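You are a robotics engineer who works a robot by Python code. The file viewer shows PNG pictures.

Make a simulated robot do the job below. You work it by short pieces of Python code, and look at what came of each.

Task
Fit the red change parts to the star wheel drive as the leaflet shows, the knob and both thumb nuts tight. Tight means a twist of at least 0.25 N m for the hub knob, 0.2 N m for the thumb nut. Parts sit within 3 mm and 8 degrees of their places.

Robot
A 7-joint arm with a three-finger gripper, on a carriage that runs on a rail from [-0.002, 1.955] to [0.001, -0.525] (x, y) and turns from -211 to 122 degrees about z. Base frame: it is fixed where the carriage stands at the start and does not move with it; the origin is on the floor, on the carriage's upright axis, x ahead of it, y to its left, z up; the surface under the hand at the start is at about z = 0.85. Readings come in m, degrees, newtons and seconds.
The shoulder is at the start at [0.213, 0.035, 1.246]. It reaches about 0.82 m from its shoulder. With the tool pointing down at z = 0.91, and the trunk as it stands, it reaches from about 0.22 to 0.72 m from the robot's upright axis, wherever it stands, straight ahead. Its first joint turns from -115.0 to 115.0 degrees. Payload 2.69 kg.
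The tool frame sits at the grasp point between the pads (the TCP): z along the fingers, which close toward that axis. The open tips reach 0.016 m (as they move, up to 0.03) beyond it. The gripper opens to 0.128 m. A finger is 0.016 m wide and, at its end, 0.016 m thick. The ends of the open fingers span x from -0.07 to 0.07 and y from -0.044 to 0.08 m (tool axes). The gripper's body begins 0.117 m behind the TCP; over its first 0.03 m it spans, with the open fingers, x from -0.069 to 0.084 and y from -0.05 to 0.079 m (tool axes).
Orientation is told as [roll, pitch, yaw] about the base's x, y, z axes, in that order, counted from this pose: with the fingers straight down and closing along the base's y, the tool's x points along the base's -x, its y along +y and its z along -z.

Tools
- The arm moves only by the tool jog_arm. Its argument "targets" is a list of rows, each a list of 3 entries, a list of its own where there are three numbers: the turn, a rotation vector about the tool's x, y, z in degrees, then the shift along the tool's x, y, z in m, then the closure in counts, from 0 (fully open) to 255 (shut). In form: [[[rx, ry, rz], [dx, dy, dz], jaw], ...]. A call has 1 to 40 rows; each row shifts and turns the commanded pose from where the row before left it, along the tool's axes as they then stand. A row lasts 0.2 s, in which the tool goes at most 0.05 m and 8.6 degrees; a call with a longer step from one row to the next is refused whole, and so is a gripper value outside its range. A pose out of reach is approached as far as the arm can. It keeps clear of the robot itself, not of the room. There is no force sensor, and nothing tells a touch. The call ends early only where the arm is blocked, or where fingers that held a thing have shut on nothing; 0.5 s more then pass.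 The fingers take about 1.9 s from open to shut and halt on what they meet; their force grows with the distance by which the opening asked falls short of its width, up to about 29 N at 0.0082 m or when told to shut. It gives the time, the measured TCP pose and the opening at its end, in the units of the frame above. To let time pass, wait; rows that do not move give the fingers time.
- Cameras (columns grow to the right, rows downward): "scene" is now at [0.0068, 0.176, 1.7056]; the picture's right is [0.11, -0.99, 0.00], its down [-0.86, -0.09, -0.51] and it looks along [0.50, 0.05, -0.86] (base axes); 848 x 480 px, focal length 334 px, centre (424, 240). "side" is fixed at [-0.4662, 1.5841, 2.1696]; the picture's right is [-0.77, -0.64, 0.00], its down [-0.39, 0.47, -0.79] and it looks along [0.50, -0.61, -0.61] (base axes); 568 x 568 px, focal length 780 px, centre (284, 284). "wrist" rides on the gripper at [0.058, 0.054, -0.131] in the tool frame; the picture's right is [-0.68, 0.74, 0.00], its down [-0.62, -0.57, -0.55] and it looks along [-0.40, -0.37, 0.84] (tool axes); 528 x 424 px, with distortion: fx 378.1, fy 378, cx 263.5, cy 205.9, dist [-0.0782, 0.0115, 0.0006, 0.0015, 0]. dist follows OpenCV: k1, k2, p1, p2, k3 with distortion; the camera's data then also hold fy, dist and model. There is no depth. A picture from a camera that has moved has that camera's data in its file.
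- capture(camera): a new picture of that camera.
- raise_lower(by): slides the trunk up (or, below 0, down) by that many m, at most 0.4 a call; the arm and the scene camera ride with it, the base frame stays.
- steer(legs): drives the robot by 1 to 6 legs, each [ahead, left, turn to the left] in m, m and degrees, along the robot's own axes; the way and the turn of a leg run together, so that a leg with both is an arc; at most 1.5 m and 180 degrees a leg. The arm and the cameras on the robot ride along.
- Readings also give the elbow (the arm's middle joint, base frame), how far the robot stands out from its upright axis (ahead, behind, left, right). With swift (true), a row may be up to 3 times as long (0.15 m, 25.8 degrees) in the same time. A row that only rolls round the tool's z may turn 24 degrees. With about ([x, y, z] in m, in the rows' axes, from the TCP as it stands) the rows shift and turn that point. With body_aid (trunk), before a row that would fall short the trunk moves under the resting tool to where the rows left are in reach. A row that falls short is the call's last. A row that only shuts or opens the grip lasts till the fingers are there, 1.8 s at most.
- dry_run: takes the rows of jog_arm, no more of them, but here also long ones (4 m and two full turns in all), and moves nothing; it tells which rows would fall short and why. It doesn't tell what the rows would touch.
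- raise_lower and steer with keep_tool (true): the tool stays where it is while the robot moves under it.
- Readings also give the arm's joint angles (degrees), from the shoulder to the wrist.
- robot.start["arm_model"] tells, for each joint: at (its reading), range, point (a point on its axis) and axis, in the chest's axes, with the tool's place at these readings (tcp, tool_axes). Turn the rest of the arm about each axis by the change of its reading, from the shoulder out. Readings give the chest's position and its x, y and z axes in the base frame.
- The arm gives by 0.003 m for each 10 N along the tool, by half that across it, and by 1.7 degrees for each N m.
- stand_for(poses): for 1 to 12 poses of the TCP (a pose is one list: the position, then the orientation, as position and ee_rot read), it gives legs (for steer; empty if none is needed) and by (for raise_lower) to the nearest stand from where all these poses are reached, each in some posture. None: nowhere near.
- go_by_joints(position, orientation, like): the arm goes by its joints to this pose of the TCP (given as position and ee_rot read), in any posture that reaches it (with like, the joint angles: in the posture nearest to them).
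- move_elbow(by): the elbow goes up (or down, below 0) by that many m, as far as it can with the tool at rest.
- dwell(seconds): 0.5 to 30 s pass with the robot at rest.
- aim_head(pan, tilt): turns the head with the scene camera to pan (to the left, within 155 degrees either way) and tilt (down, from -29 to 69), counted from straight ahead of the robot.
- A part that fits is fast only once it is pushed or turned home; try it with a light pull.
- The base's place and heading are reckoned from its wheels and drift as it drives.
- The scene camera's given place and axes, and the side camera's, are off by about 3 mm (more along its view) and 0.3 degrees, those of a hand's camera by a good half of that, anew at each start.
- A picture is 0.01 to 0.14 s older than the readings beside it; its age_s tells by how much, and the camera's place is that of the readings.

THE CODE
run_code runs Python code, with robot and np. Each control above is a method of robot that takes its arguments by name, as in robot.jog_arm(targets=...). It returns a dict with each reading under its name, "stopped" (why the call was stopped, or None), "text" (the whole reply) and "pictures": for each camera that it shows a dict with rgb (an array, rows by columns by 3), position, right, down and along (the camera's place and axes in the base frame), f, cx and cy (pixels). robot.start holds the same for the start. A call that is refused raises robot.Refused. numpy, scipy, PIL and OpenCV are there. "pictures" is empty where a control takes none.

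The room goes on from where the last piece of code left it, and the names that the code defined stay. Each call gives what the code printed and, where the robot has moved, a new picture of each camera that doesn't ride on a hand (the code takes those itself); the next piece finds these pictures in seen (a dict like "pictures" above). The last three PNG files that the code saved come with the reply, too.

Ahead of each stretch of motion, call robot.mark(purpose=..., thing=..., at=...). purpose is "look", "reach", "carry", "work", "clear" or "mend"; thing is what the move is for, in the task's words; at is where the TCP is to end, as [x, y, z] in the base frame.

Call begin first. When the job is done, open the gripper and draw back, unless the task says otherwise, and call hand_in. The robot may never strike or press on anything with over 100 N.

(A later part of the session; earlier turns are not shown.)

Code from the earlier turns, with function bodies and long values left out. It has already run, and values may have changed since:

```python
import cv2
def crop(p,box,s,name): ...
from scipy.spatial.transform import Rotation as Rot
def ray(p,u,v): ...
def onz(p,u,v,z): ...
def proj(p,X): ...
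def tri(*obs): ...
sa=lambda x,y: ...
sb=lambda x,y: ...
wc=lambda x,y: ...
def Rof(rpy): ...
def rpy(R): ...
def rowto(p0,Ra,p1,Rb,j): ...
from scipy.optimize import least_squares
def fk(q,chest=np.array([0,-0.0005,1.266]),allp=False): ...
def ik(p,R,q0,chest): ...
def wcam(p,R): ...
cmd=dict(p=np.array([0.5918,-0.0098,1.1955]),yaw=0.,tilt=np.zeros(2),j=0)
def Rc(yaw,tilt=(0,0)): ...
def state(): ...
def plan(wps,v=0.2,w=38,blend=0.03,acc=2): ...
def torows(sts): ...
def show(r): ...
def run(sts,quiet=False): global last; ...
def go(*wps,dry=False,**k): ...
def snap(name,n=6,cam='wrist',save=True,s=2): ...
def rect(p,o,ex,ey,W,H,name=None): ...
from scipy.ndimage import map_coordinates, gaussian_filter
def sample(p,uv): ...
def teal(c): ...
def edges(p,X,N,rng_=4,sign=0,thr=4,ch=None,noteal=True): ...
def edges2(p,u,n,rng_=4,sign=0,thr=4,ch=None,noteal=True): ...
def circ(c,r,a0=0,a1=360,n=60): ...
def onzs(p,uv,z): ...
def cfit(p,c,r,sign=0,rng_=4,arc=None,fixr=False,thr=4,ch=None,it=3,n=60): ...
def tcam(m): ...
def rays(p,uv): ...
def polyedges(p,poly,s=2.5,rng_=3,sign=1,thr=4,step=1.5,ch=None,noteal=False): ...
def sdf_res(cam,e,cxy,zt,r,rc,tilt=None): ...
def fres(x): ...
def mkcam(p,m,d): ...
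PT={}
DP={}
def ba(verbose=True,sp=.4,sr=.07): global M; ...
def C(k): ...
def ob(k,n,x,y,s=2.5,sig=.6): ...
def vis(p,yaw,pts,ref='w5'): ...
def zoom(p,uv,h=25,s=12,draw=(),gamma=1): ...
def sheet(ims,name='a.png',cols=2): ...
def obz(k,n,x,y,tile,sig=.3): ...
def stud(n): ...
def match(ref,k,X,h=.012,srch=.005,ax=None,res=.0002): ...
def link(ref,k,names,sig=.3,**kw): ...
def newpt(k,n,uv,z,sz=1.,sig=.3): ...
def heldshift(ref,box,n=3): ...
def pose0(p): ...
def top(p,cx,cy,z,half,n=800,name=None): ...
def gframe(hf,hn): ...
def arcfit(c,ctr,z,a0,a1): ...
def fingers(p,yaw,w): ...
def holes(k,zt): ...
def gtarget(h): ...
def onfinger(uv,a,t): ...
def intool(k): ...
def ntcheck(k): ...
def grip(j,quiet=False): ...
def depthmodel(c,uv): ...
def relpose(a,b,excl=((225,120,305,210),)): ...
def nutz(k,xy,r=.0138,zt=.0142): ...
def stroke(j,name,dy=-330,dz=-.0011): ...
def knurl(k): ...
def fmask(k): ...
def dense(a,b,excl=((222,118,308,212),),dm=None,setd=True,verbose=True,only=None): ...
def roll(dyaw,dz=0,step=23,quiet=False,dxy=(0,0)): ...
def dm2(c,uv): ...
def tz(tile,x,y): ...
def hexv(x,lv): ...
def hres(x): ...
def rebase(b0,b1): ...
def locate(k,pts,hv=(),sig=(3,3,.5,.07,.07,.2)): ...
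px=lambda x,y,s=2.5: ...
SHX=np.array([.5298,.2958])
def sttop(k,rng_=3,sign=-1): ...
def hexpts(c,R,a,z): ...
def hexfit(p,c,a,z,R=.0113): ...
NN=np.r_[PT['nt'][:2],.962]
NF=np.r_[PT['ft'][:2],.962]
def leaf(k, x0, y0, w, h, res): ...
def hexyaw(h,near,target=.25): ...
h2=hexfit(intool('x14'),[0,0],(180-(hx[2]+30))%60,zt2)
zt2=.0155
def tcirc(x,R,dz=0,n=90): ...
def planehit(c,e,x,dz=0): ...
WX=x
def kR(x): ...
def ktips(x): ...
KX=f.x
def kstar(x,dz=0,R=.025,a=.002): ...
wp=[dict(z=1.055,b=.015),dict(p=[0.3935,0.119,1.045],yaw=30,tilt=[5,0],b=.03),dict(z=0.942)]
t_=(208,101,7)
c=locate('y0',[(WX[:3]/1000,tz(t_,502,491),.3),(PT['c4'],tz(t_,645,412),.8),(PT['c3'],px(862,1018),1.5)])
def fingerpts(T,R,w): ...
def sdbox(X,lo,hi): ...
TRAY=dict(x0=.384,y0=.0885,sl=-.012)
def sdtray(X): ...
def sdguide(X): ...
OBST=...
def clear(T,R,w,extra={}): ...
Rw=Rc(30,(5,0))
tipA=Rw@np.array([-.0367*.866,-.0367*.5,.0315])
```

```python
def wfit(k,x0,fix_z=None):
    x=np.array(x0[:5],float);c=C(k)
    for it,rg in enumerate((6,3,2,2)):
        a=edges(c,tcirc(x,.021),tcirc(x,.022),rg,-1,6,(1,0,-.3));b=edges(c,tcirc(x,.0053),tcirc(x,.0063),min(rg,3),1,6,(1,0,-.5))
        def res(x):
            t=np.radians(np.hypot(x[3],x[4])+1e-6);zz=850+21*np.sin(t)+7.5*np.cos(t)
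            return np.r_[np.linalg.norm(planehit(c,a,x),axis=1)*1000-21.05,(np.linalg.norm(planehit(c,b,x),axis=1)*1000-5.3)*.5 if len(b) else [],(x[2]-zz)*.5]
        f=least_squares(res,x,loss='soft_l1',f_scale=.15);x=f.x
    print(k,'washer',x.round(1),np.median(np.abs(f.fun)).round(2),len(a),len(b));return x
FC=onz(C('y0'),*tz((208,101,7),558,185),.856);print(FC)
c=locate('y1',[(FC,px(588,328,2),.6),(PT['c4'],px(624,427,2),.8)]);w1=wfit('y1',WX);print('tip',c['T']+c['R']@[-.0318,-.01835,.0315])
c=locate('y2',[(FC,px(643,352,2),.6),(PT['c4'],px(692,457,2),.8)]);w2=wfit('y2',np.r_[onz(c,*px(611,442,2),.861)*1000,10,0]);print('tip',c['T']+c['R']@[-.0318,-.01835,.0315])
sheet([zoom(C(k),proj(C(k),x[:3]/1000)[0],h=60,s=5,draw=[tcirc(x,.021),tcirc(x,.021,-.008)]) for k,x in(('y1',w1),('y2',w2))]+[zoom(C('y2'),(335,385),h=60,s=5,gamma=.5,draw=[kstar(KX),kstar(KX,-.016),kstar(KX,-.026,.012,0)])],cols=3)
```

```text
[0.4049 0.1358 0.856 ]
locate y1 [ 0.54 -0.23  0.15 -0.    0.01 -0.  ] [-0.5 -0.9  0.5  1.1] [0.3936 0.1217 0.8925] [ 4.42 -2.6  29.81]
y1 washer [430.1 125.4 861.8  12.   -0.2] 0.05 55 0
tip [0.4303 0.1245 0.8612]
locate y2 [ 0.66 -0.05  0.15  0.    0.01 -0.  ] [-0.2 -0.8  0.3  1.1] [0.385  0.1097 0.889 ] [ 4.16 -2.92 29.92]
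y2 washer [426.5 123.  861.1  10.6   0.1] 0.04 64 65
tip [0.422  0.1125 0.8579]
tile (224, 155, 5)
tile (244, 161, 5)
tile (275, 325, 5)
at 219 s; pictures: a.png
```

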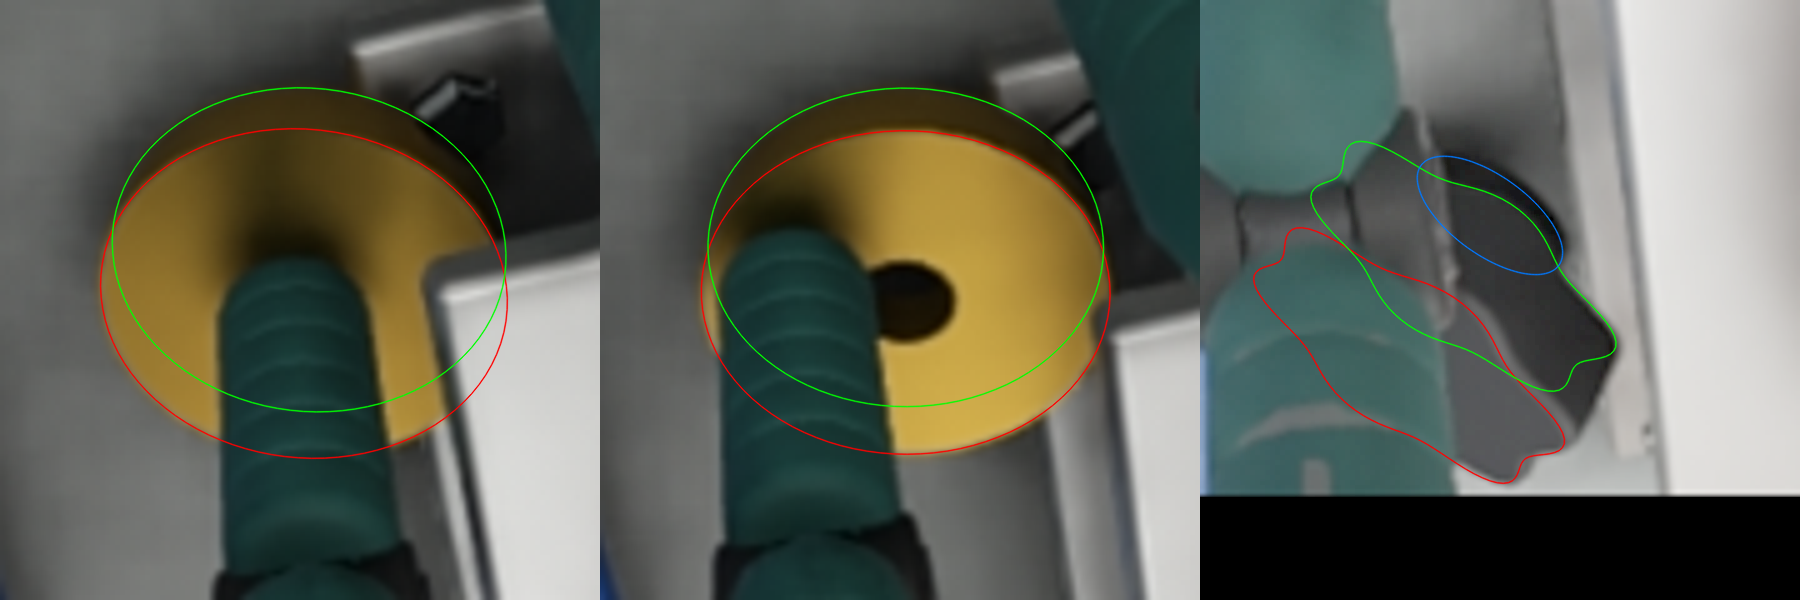

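```python
r=go(dict(p=[0.375,0.0985,0.8868]),v=.025)
snap('y3',s=2);c=C('y3');DP['y3']=DP['y2'];c=C('y3');print('tip',c['T']+c['R']@[-.0318,-.01835,.030])
```

```text
t 220.1 p [0.3758, 0.0977, 0.8881] rot [4.3, -3.1, 29.9] w 0.0574 q [46.0, 8.2, 42.5, 113.1, -1.2, 33.2, -99.2] stop None | cmd [0.375  0.0985 0.8868] 30.0 142 err mm [ 0.8 -0.8  1.3]
tip [0.413  0.1007 0.8587]
at 220 s; pictures: scene, side, y3.png
```

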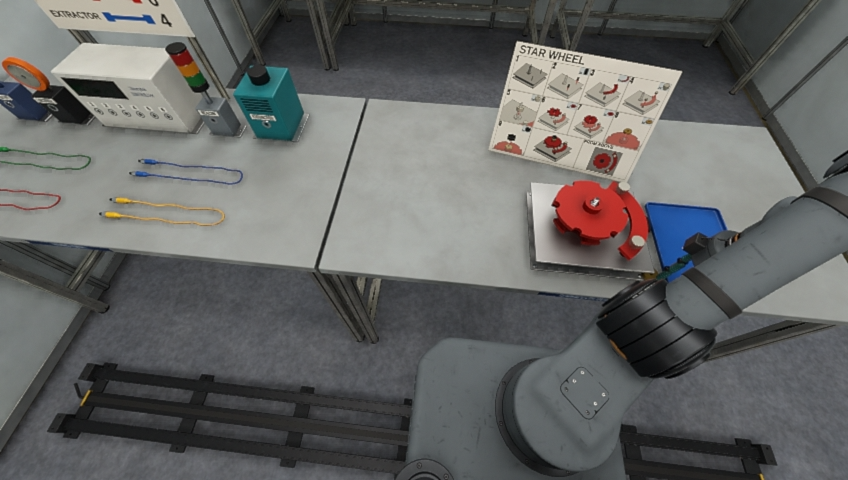

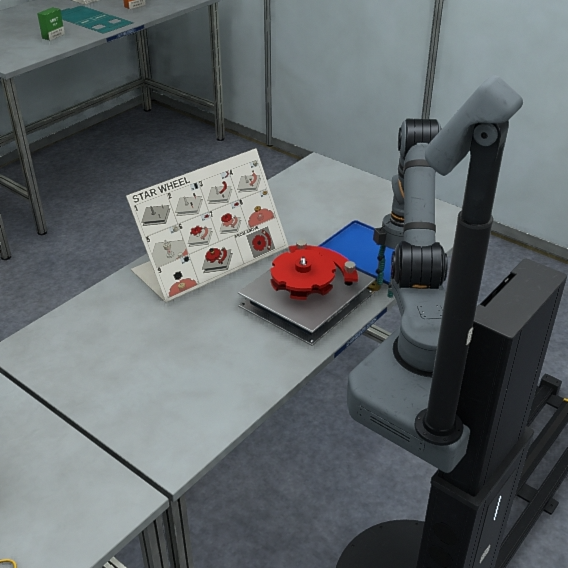

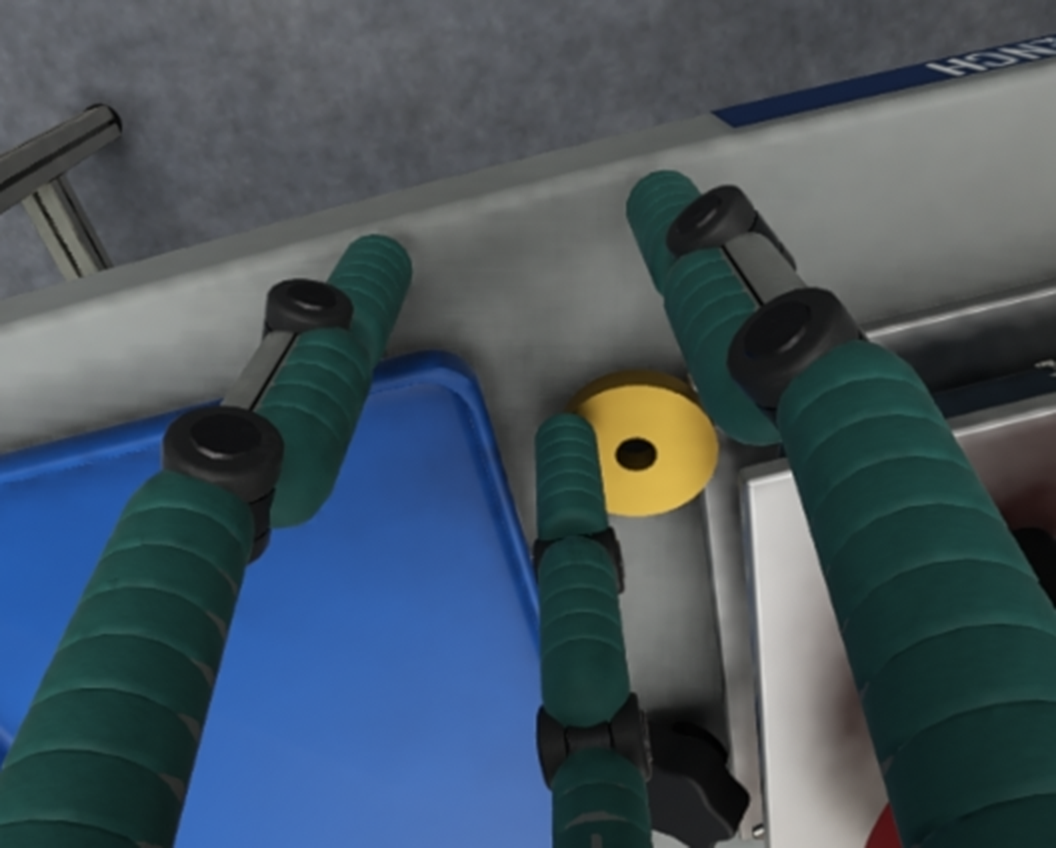

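```python
w3=wfit('y3',np.r_[onz(c,*px(636,454,2),.8605)*1000,9,0])
tip=c['T']+c['R']@[-.0318,-.01835,.030];d=w3[:2]/1000-tip[:2]+(c['T']-cmd['p'])[:2]*.5;print(d)
robot.mark(purpose='mend',thing='brass washer: fingertip into its bore',at=[float(cmd['p'][0]+d[0]),float(cmd['p'][1]+d[1]),0.887])
xy=cmd['p'][:2]+d
r=go(dict(z=0.898,b=.003),dict(p=np.r_[xy,0.898],b=.003),dict(z=0.8868),v=.04)
snap('y4',s=2);DP['y4']=DP['y2'];c=C('y4');print('tip',c['T']+c['R']@[-.0318,-.01835,.030]);w4=wfit('y4',w3)
robot.mark(purpose='work',thing='slide the brass washer out of the gap',at=[0.349,0.111,0.887])
r=go(dict(p=np.r_[xy+[-.012,-.006],0.8845]),v=.025)
snap('y5',s=2);DP['y5']=DP['y2'];c=C('y5');print('tip',c['T']+c['R']@[-.0318,-.01835,.030]);w5=wfit('y5',w4+[-10,-5,-3,-8,0])
```

```text
y3 washer [422.7 117.5 861.2  10.2  -2.1] 0.03 59 90
[0.0102 0.0165]
t 222.0 p [0.3859, 0.1141, 0.891] rot [4.0, -3.2, 30.0] w 0.0575 q [44.2, 7.8, 41.5, 114.9, 0.0, 31.8, -97.5] stop None | cmd [0.3852 0.115  0.8868] 30.0 142 err mm [ 0.7 -0.9  4.2]
tip [0.4235 0.1166 0.8613]
y4 washer [421.8 117.7 861.1   9.6  -0.2] 0.05 75 0
t 223.5 p [0.3752, 0.1083, 0.8902] rot [3.9, -3.7, 30.1] w 0.0575 q [45.6, 8.3, 41.2, 116.1, 1.3, 30.7, -100.1] stop None | cmd [0.3732 0.109  0.8845] 30.0 142 err mm [ 2.  -0.7  5.7]
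tip [0.4127 0.1112 0.8604]
y5 washer [414.4 113.6 860.6   8.4  -1.5] 0.06 74 0
at 223 s; pictures: scene, side, y4.png, y5.png
```

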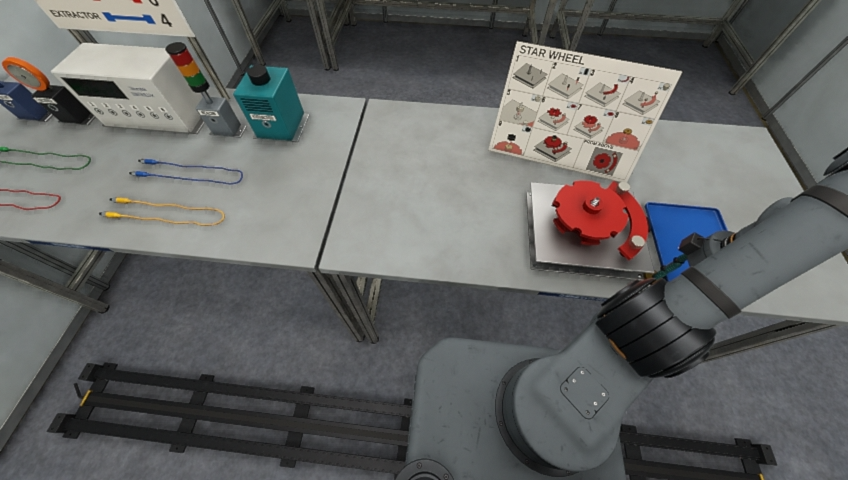

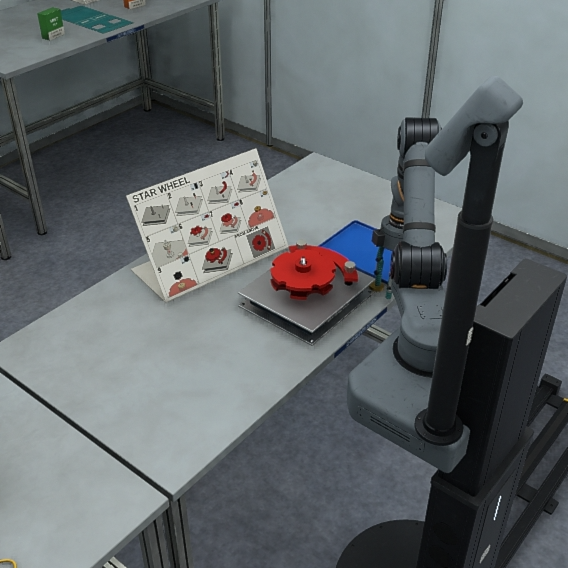

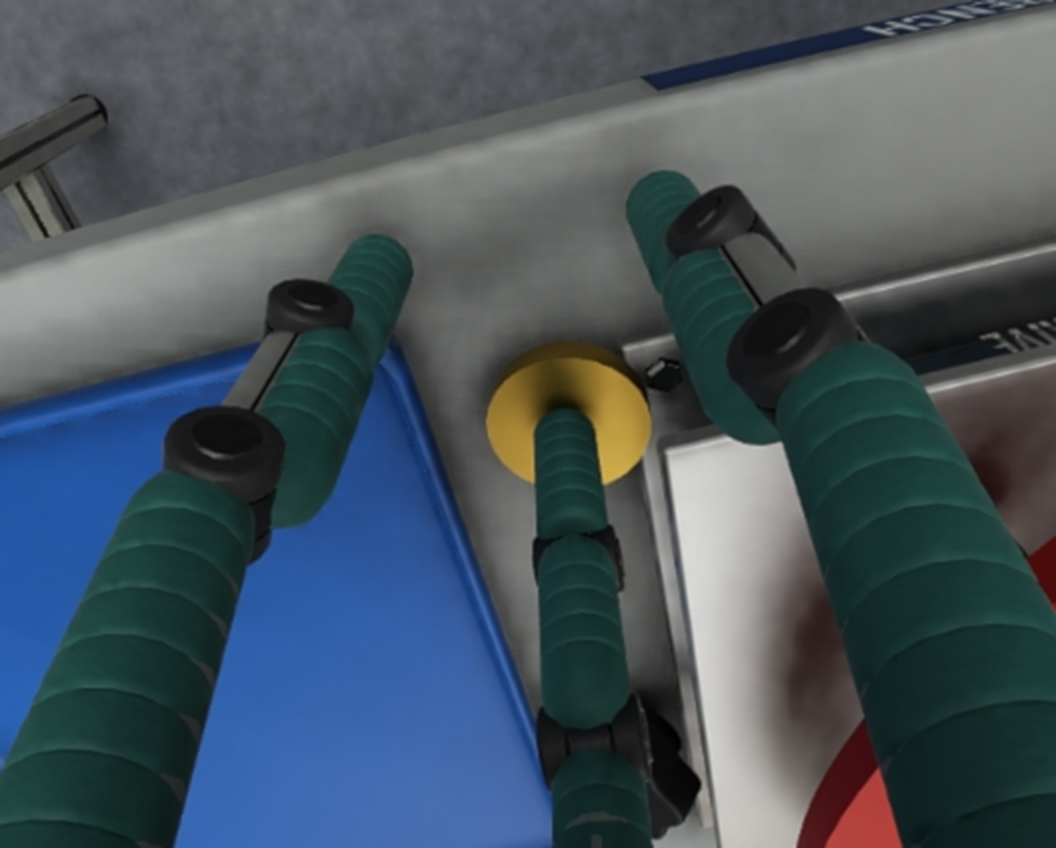

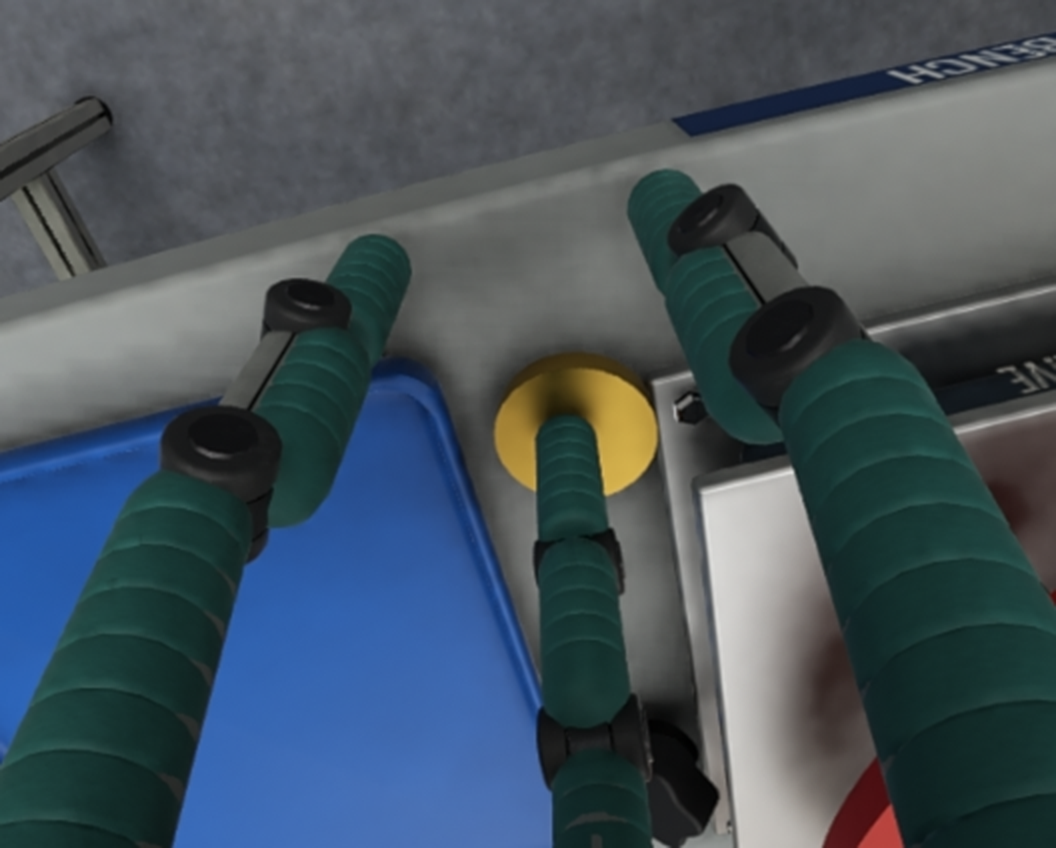

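```python
r=go(dict(p=[0.364,0.109,0.8855],tilt=[2,0],b=.003),dict(p=[0.346,0.113,0.8855],tilt=[0,0]),v=.03)
snap('y6',s=2);DP['y6']=DP['y2'];c=C('y6');tip=c['T']+c['R']@[-.0318,-.01835,.030];print('tip',tip)
```

```text
t 225.3 p [0.3466, 0.1134, 0.8878] rot [-0.4, -0.5, 29.8] w 0.0575 q [44.0, 11.3, 37.7, 126.7, -2.2, 17.5, -91.8] stop None | cmd [0.346  0.113  0.8855] 30.0 142 err mm [0.6 0.4 2.3]
tip [0.3841 0.1129 0.8576]
at 225 s; pictures: scene, side, y6.png
```

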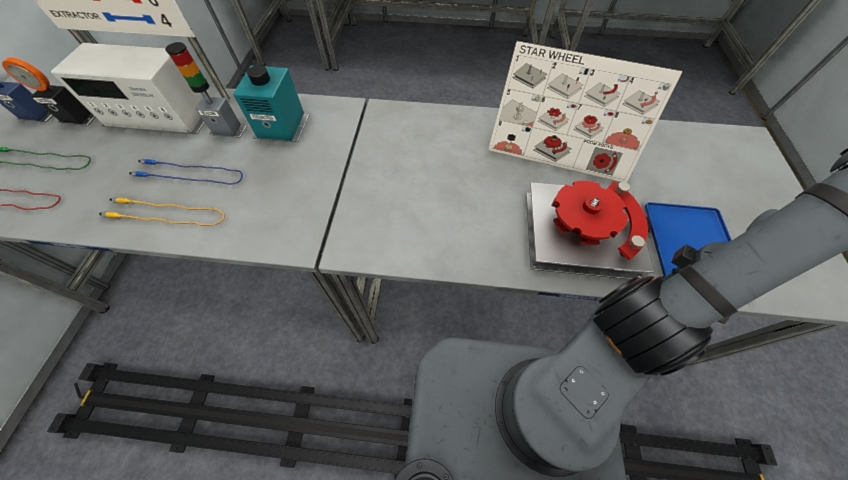

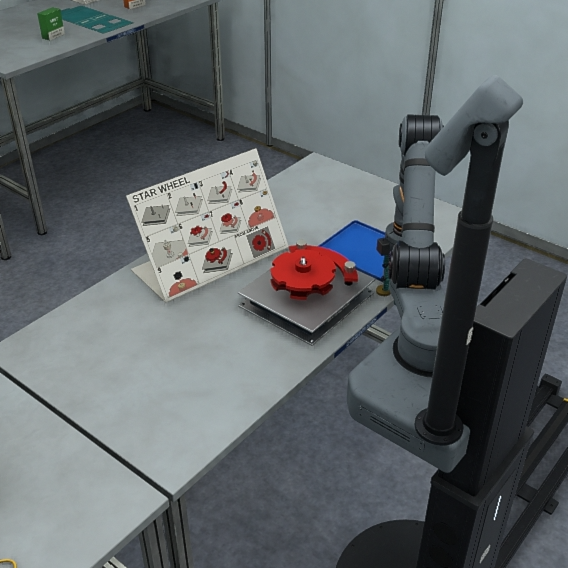

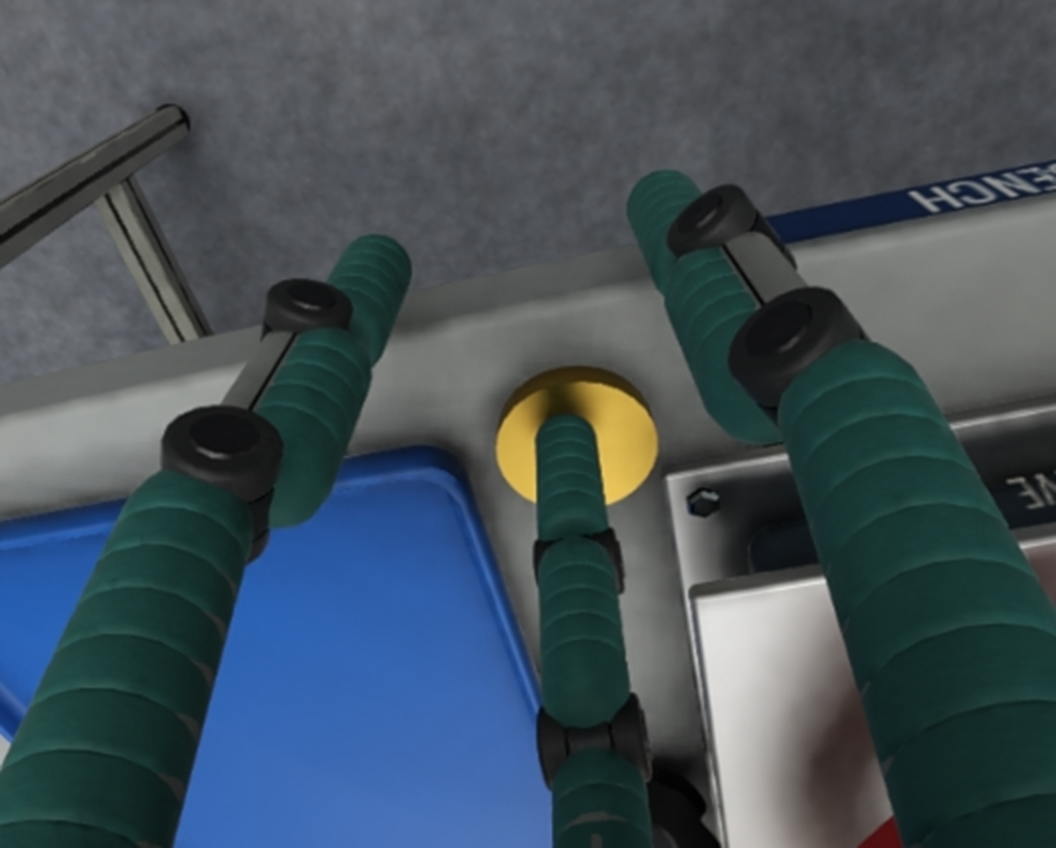

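```python
c=locate('y6',[(FC,px(667,474,2),.6),(PT['c4'],px(694,601,2),.8)])
f=cfit(c,onz(c,*px(577,445,2),.858),.021,-1,rng_=4,ch=(1,0,-.3));print(f['c'],f['r'],f['rms']);wxy=f['c'][:2]
print(clear(np.r_[wxy,.882],Rc(27),.054))
robot.mark(purpose='reach',thing='brass washer',at=[float(wxy[0]),float(wxy[1]),0.881])
xy=wxy+[-.0008,.0003]
r=go(dict(z=0.901,b=.004),dict(p=np.r_[xy,0.901],yaw=27,j=148,b=.005),dict(z=0.8818),v=.06)
snap('y7',save=False)
if r['position'][2]<.8835:
    r=grip(195)
snap('y8',s=2);f=cfit(intool('y8'),[0,0,.023],.0053,1,rng_=5,ch=(1,0,-.5));print(f['c'],f['r'],f['uv']);g=cfit(intool('y8'),f['c'],.021,-1,rng_=3,ch=(1,0,-.3));print(g['c'],g['r'])
```

```text
locate y6 [ 1.37 -0.74  0.01 -0.01 -0.   -0.  ] [-1.5  0.5  1.7 -0.5] [0.3478 0.1124 0.8871] [-0.39 -0.48 29.8 ]
[0.39   0.1143 0.858 ] 0.021001252441670844 0.11654755715948242
{'plate': [21.1, 12.8, 53.4], 'foot': [22.9, 15.6, 53.4], 'tray': [54.1, 19.9, 2.9], 'guide': [57.0, 49.9, 111.1], 'table': [0.5, 0.5, 0.5]}
t 227.5 p [0.3882, 0.1136, 0.8823] rot [-0.1, -0.1, 27.1] w 0.0542 q [40.2, 10.2, 41.2, 119.0, -5.6, 22.8, -83.5] stop None | cmd [0.3892 0.1146 0.8818] 27.0 148 err mm [-1.  -1.   0.5]
t 228.4 p [0.3881, 0.1137, 0.8823] rot [0.0, -0.1, 27.1] w 0.0394 q [40.2, 10.2, 41.2, 119.0, -5.6, 22.9, -83.5] stop None | cmd [0.3892 0.1146 0.8818] 27.0 195 err mm [-1.1 -0.9  0.5]
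[0.0013 0.0006 0.023 ] 0.005401458733166642 [266.1208 157.9349]
[0.0013 0.0006 0.023 ] 0.020865081949771148
at 228 s; pictures: scene, side, y8.png
```

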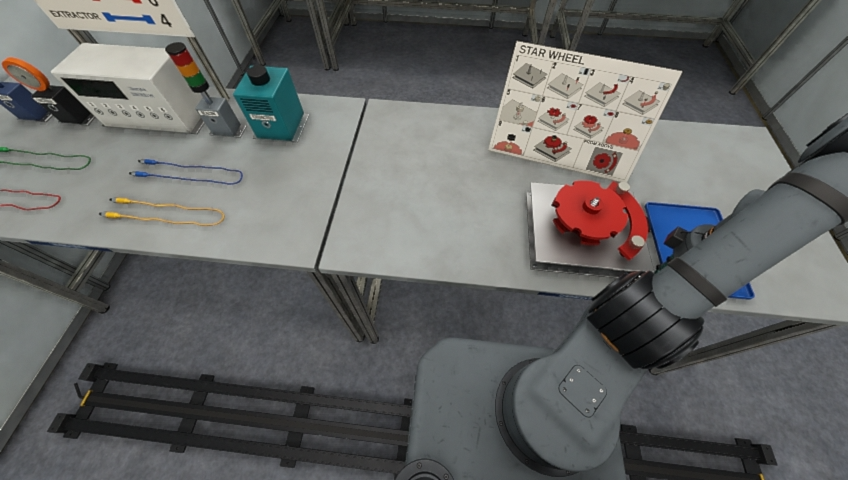

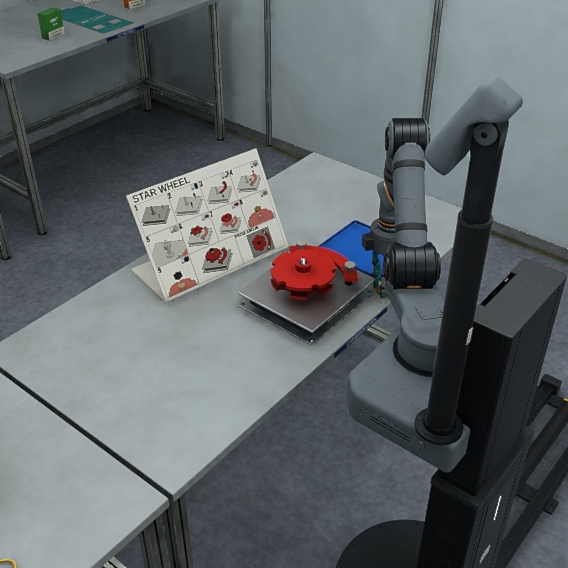

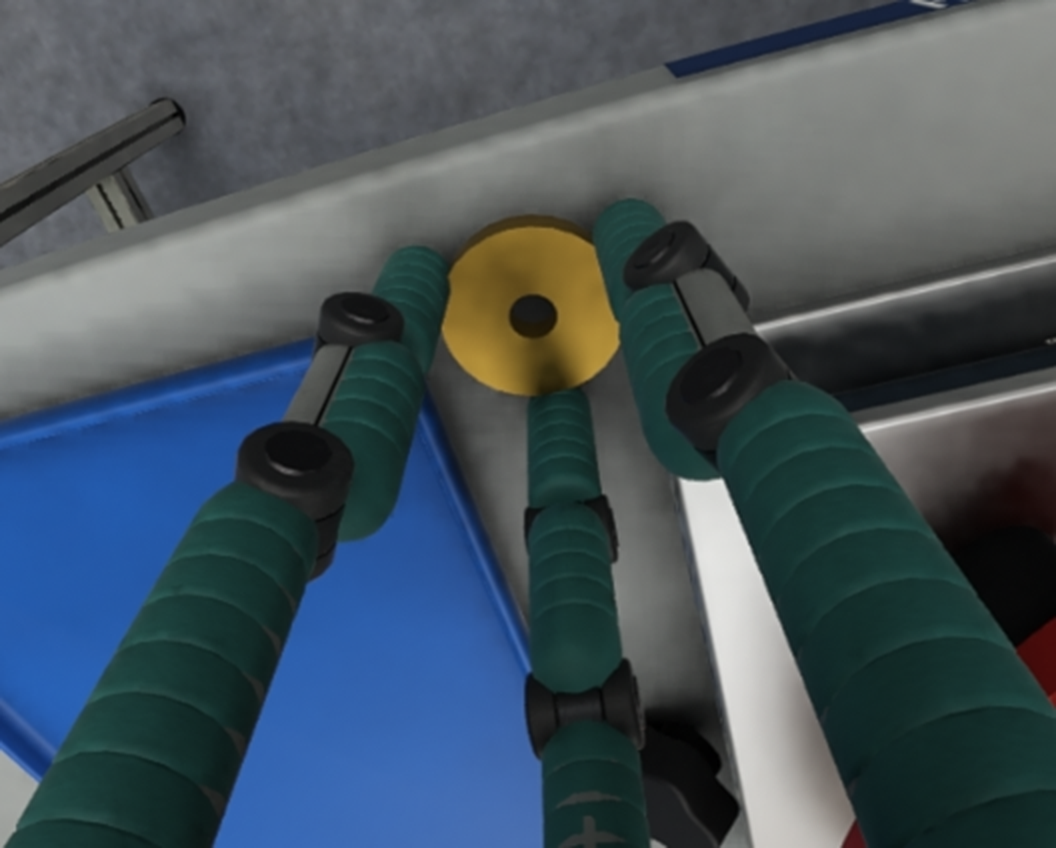

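```python
robot.mark(purpose='carry',thing='brass washer onto the shaft',at=[0.5298,0.2958,1.018])
r=go(dict(p=[0.388,0.113,1.062],b=.07),dict(p=[0.5292,0.296,1.062],yaw=0,b=.012),dict(z=1.0395),v=.16)
snap('y9',s=2.5);c=C('y9')
f=cfit(intool('y9'),[0.0008,0,.0245],.0053,1,rng_=4,ch=(0,1,0));print(f['c'],f['r'],f['uv']);g=cfit(intool('y9'),f['c'],.021,-1,rng_=3,ch=(0,1,-.3));print(g['c'],g['r']);WT=g['c']
print(proj(c,[NN,PT['c4'],PT['c2'],NF])*2.5)
sheet([zoom(c,(268,155),h=40,s=10,draw=[circ(PT['st'],.004),circ(np.r_[c['T'][:2],PT['st'][2]],.004)])],cols=1)
```

```text
t 231.8 p [0.5297, 0.2947, 1.0386] rot [0.0, -0.4, 0.0] w 0.0394 q [16.0, 6.2, 20.8, 106.7, -16.3, 61.1, -38.6] stop None | cmd [0.5292 0.296  1.0395] 0.0 195 err mm [ 0.5 -1.3 -0.9]
[0.0008 0.0001 0.0245] 0.005464622733169683 [266.0371 157.9284]
[ 0.0008 -0.      0.0245] 0.021104040886911382
[[ 130.531   324.8916]
 [   2.3104  282.7245]
 [1239.0603  255.1793]
 [ 609.6549  693.1896]]
tile (228, 115, 10)
at 232 s; pictures: scene, side, y9.png, a.png
```

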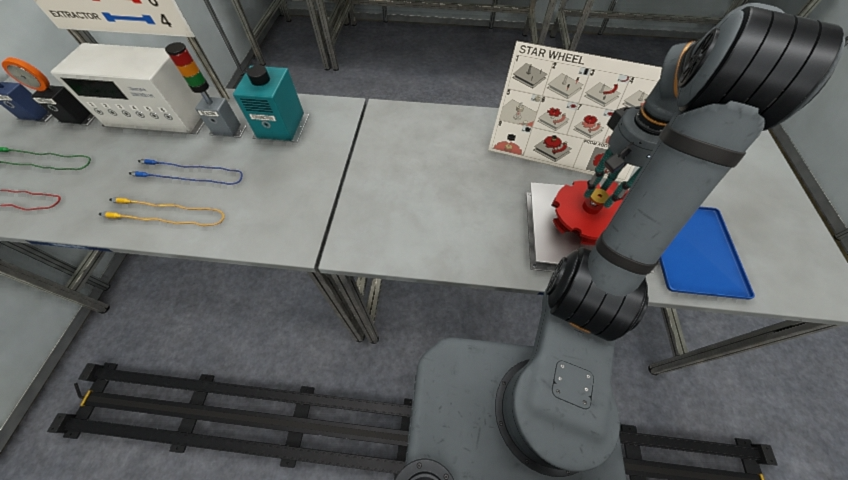

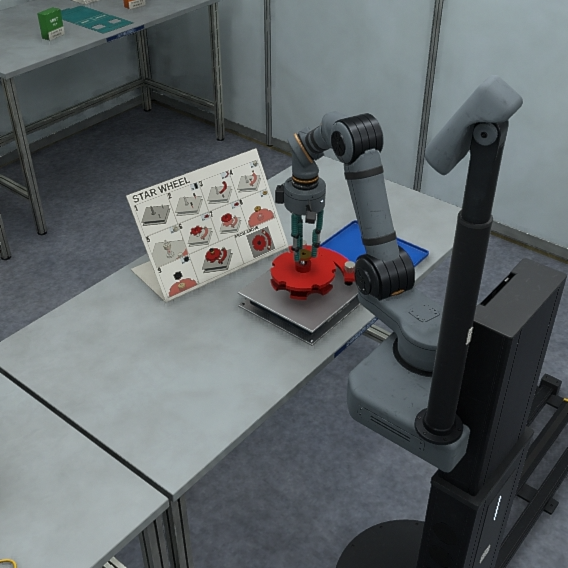

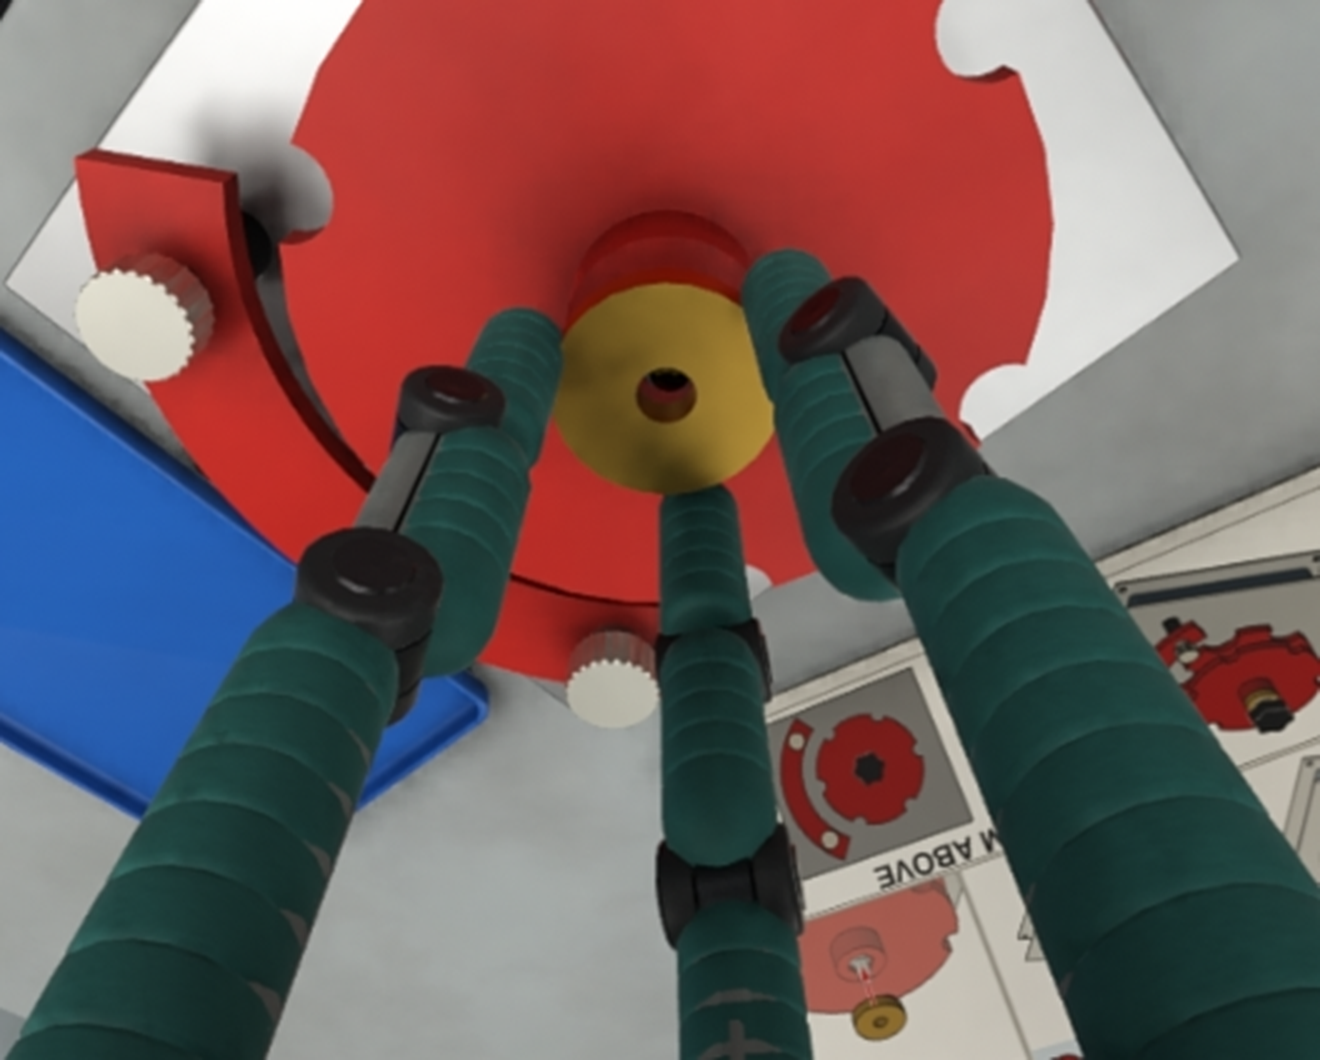

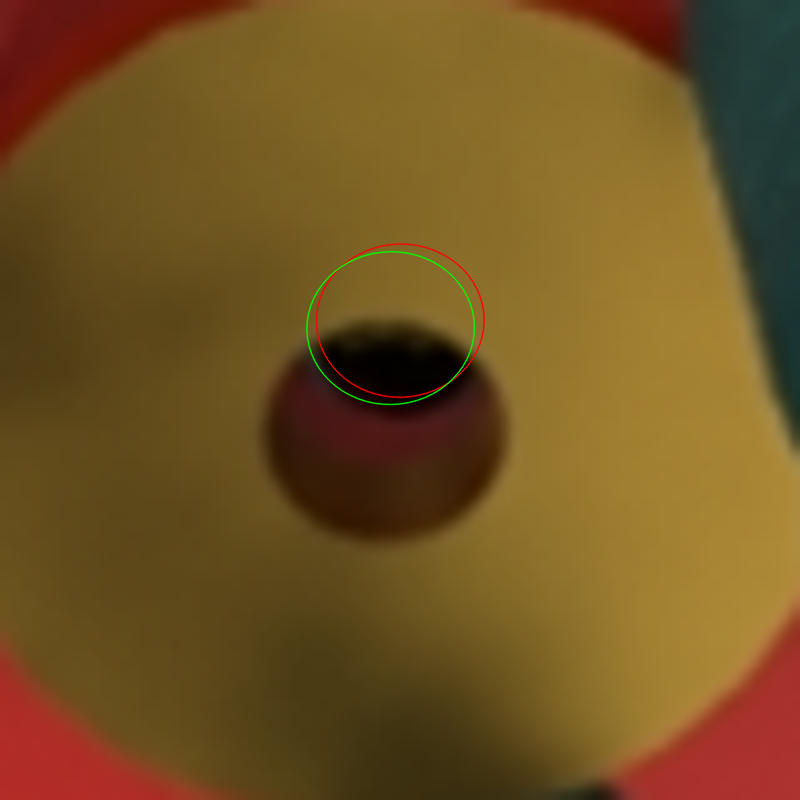

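```python
fs=[cfit(c,X,.0138,-1,rng_=4,arc=80,fixr=True,ch=(.5,.5,0)) for X in(NN,NF)]
c=locate('y9',[(NN,fs[0]['uv'],.5),(PT['c4'],px(5,284),.8),(PT['c2'],px(1241,258),.8)]+([(NF,fs[1]['uv'],.8)] if fs[1] else []))
wb=c['T']+c['R']@(WT+[0,0,.008]);e=(SHX+PT['st'][:2])/2-wb[:2];print(wb,e)
hb=cfit(c,np.r_[SHX,.966],.022,1,rng_=3,arc=(120,240),fixr=True,ch=(1,0,0),thr=2);print('hub foot',hb['c'])
assert np.linalg.norm(e)<.0025
r=go(dict(p=np.r_[cmd['p'][:2]+e*.85,1.0375],tilt=[0,.2],b=.001),dict(z=1.029),v=.02)
snap('y10',save=False);g=cfit(intool('y10'),WT,.021,-1,rng_=4,ch=(0,1,-.3));print(g['c']-WT,g['r'])
if np.linalg.norm(g['c']-WT)<.0009 and r['position'][2]-cmd['p'][2]<.0018:
    r=go(dict(z=1.0183),v=.03)
snap('y11',s=2)
```

```text
locate y9 [-0.66  0.02 -0.03 -0.   -0.01  0.01] [-0.  -0.4  0.1  0.7  0.1  0.1 -0.2 -0. ] [0.5289 0.2953 1.0388] [-0.06 -0.37 -0.04]
[0.5283 0.2953 1.0063] [0.0014 0.0006]
hub foot [0.5303 0.2942 0.966 ]
t 233.0 p [0.5298, 0.2952, 1.0289] rot [-0.1, 0.1, 0.0] w 0.0394 q [15.7, 6.2, 22.3, 106.6, -16.3, 59.7, -37.8] stop None | cmd [0.5304 0.2965 1.029 ] 0.0 195 err mm [-0.6 -1.3 -0.1]
[0. 0. 0.] 0.02107930522515091
t 234.1 p [0.5313, 0.296, 1.0179] rot [-0.1, 0.1, 0.0] w 0.0394 q [15.6, 6.5, 23.5, 107.8, -15.4, 56.9, -37.0] stop None | cmd [0.5304 0.2965 1.0183] 0.0 195 err mm [ 0.9 -0.5 -0.4]
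at 234 s; pictures: scene, side, y11.png
```

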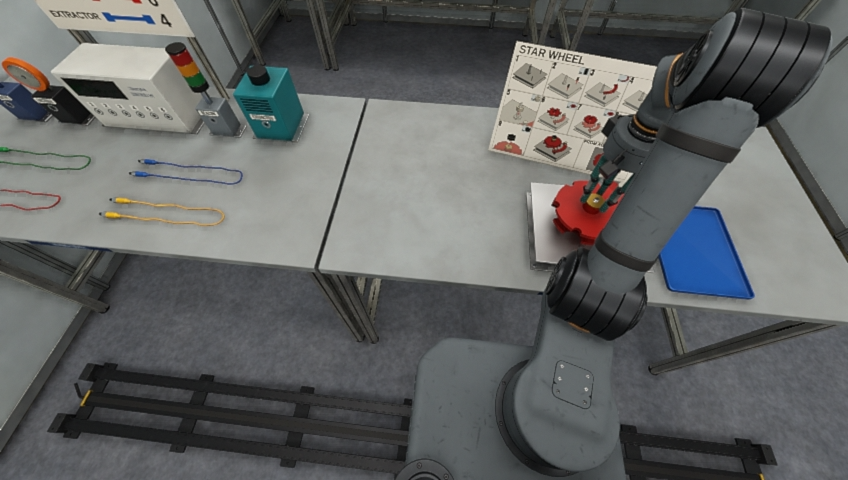

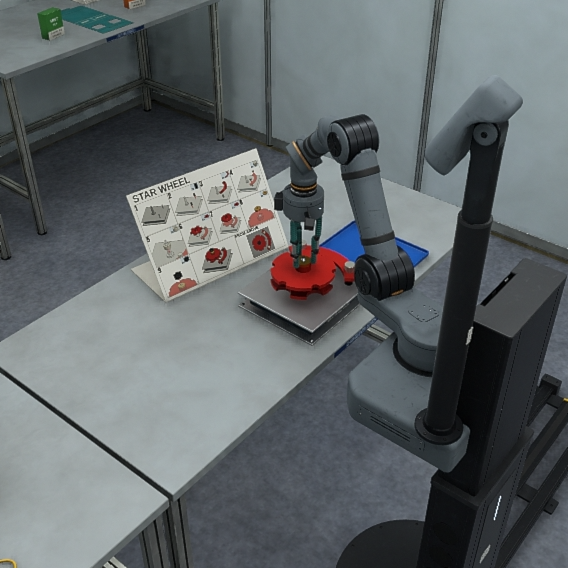

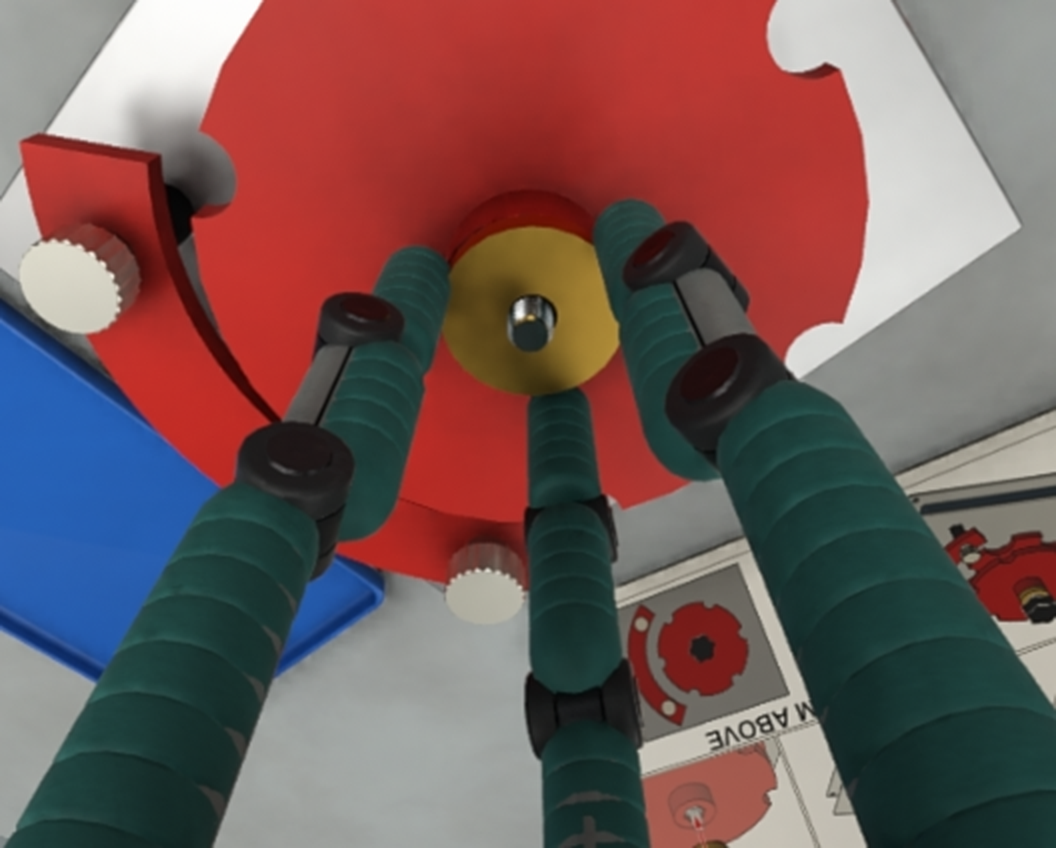

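```python
def darkedges(c,ctr,rad,thr=62):
    im=c['rgb'].astype(float);g=gaussian_filter(im.max(2),.6);m=((g<thr)&~teal(im)).astype(np.uint8);m=cv2.morphologyEx(m,cv2.MORPH_OPEN,np.ones((3,3)))
    n,lab=cv2.connectedComponents(m);u=proj(c,ctr)[0];v0,u0=int(np.clip(u[1],0,423)),int(np.clip(u[0],0,527));L=lab[v0,u0]
    if L==0: return np.zeros((0,2))
    ct=max(cv2.findContours((lab==L).astype(np.uint8),cv2.RETR_EXTERNAL,cv2.CHAIN_APPROX_NONE)[0],key=len)[:,0].astype(float)
    ct=gaussian_filter(ct,(2,0),mode='wrap');t=np.gradient(ct,axis=0);nn=np.c_[-t[:,1],t[:,0]];nn/=np.linalg.norm(nn,axis=1)[:,None]+1e-9
    if ((ct-ct.mean(0))*nn).sum()<0: nn=-nn
    ok=np.linalg.norm(ct-u,axis=1)<rad/np.linalg.norm(ctr-c['position'])*378*1.3
    return edges2(c,ct[ok][::2],nn[ok][::2],2.5,0,7)
def ksd(c,e,x,sh):
    Rk=kR(x);o=(c['position']*1000-x[:3])@Rk;d=rays(c,e)@Rk
    zs=-np.r_[0,.3,1,np.linspace(2,sh[2]-2,9),sh[2]-1,sh[2]-.3,sh[2]];inset=np.r_[1,.3,0,np.zeros(9),0,.3,1]
    X=o+d[:,None]*((zs[None]-o[2])/d[:,2:3])[...,None];th=np.arctan2(X[...,1],X[...,0])-np.pi/2
    s=(np.hypot(X[...,0],X[...,1])-(sh[0]-sh[1]+sh[1]*np.cos(6*th)+sh[3]*np.cos(12*th)-inset)).min(1)
    zs=-np.linspace(sh[2],sh[5],6);X=o+d[:,None]*((zs[None]-o[2])/d[:,2:3])[...,None]
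    return np.minimum(s,(np.hypot(X[...,0],X[...,1])-sh[4]).min(1))
KE=[]
for k in('w6','w7','w25','w32','w8','w29','w11','w12'):
    c=C(k);e=darkedges(c,KX[:3]/1000+[0,.012,0],.034)
    if len(e): e=e[onzs(c,e,.897)[:,1]<.1345]
    print(k,len(e));KE.append((c,e))
f=least_squares(lambda x:np.r_[np.concatenate([ksd(c,e,x[:6],x[6:]) for c,e in KE if len(e)]),(x[10:]-[12,26])*.3],np.r_[KX[:6],25.5,2,16,0,12,26],loss='cauchy',f_scale=.3)
print(f.x.round(2),np.median(np.abs(f.fun)));KX=f.x[:6];KS=f.x[6:];print(kR(KX)[:,2])
def sdknob(X):
    L=(X*1000-KX[:3])@kR(KX);th=np.arctan2(L[:,1],L[:,0])-np.pi/2
    return sdbox(np.c_[np.hypot(L[:,0],L[:,1])-(KS[0]-KS[1]+KS[1]*np.cos(6*th)+KS[3]*np.cos(12*th)),L[:,2]],[-99,-KS[2]],[0,0])/1000
rv=KS[0]-2*KS[1]+KS[3];rho=(2*rv+16)/3**.5/1000;print('valley',rv,'closed opening',2*(rho-.008))
def kgrasp(extra,depth):
    Rk=kR(KX)@Rot.from_euler('x',extra,degrees=True).as_matrix();mid=KX[:3]/1000-kR(KX)[:,2]*depth/2
    return mid+Rk@[0,rho/2,.030-depth/2],Rk@Rof([0,0,120])
for extra in(0,3,6):
    for depth in(.008,.011,.014):
        T,R=kgrasp(extra,depth);T=T-R[:,2]*.0012
        a=clear(T,R,2*(rho-.008)-.002);b=clear(T,R,.062,dict(knob=sdknob));print(extra,depth,{k:min(a.get(k,v)+v) for k,v in b.items()})
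```

```text
w6 43
w7 44
w25 50
w32 46
w8 22
w29 38
w11 54
w12 55
[565.74 105.6  877.24  38.94  -4.25   1.12  25.53   2.14  15.47  -0.05  12.    26.  ] 0.21647038512901595
[-0.0685 -0.6279  0.7753]
valley 21.204357052783234 closed opening 0.05144457362373739
0 0.008 {'plate': -1.7, 'foot': 26.2, 'tray': 14.1, 'guide': 7.3, 'table': 12.9, 'knob': 4.1}
0 0.011 {'plate': -2.9, 'foot': 23.4, 'tray': 14.1, 'guide': 7.3, 'table': 10.6, 'knob': 4.1}
0 0.014 {'plate': -3.0, 'foot': 20.5, 'tray': 14.1, 'guide': 7.3, 'table': 8.2, 'knob': 4.1}
3 0.008 {'plate': 0.1, 'foot': 26.4, 'tray': 13.6, 'guide': 7.9, 'table': 12.6, 'knob': 4.0}
3 0.011 {'plate': -2.1, 'foot': 23.5, 'tray': 13.5, 'guide': 8.1, 'table': 10.3, 'knob': 4.0}
3 0.014 {'plate': -3.0, 'foot': 20.6, 'tray': 13.4, 'guide': 8.1, 'table': 8.1, 'knob': 4.0}
6 0.008 {'plate': 1.9, 'foot': 26.6, 'tray': 13.0, 'guide': 8.4, 'table': 12.4, 'knob': 4.0}
6 0.011 {'plate': -0.4, 'foot': 23.7, 'tray': 12.9, 'guide': 8.6, 'table': 10.1, 'knob': 3.9}
6 0.014 {'plate': -2.6, 'foot': 20.8, 'tray': 12.7, 'guide': 8.7, 'table': 7.9, 'knob': 3.9}
at 234 s; pictures: none, as the robot has not moved
```

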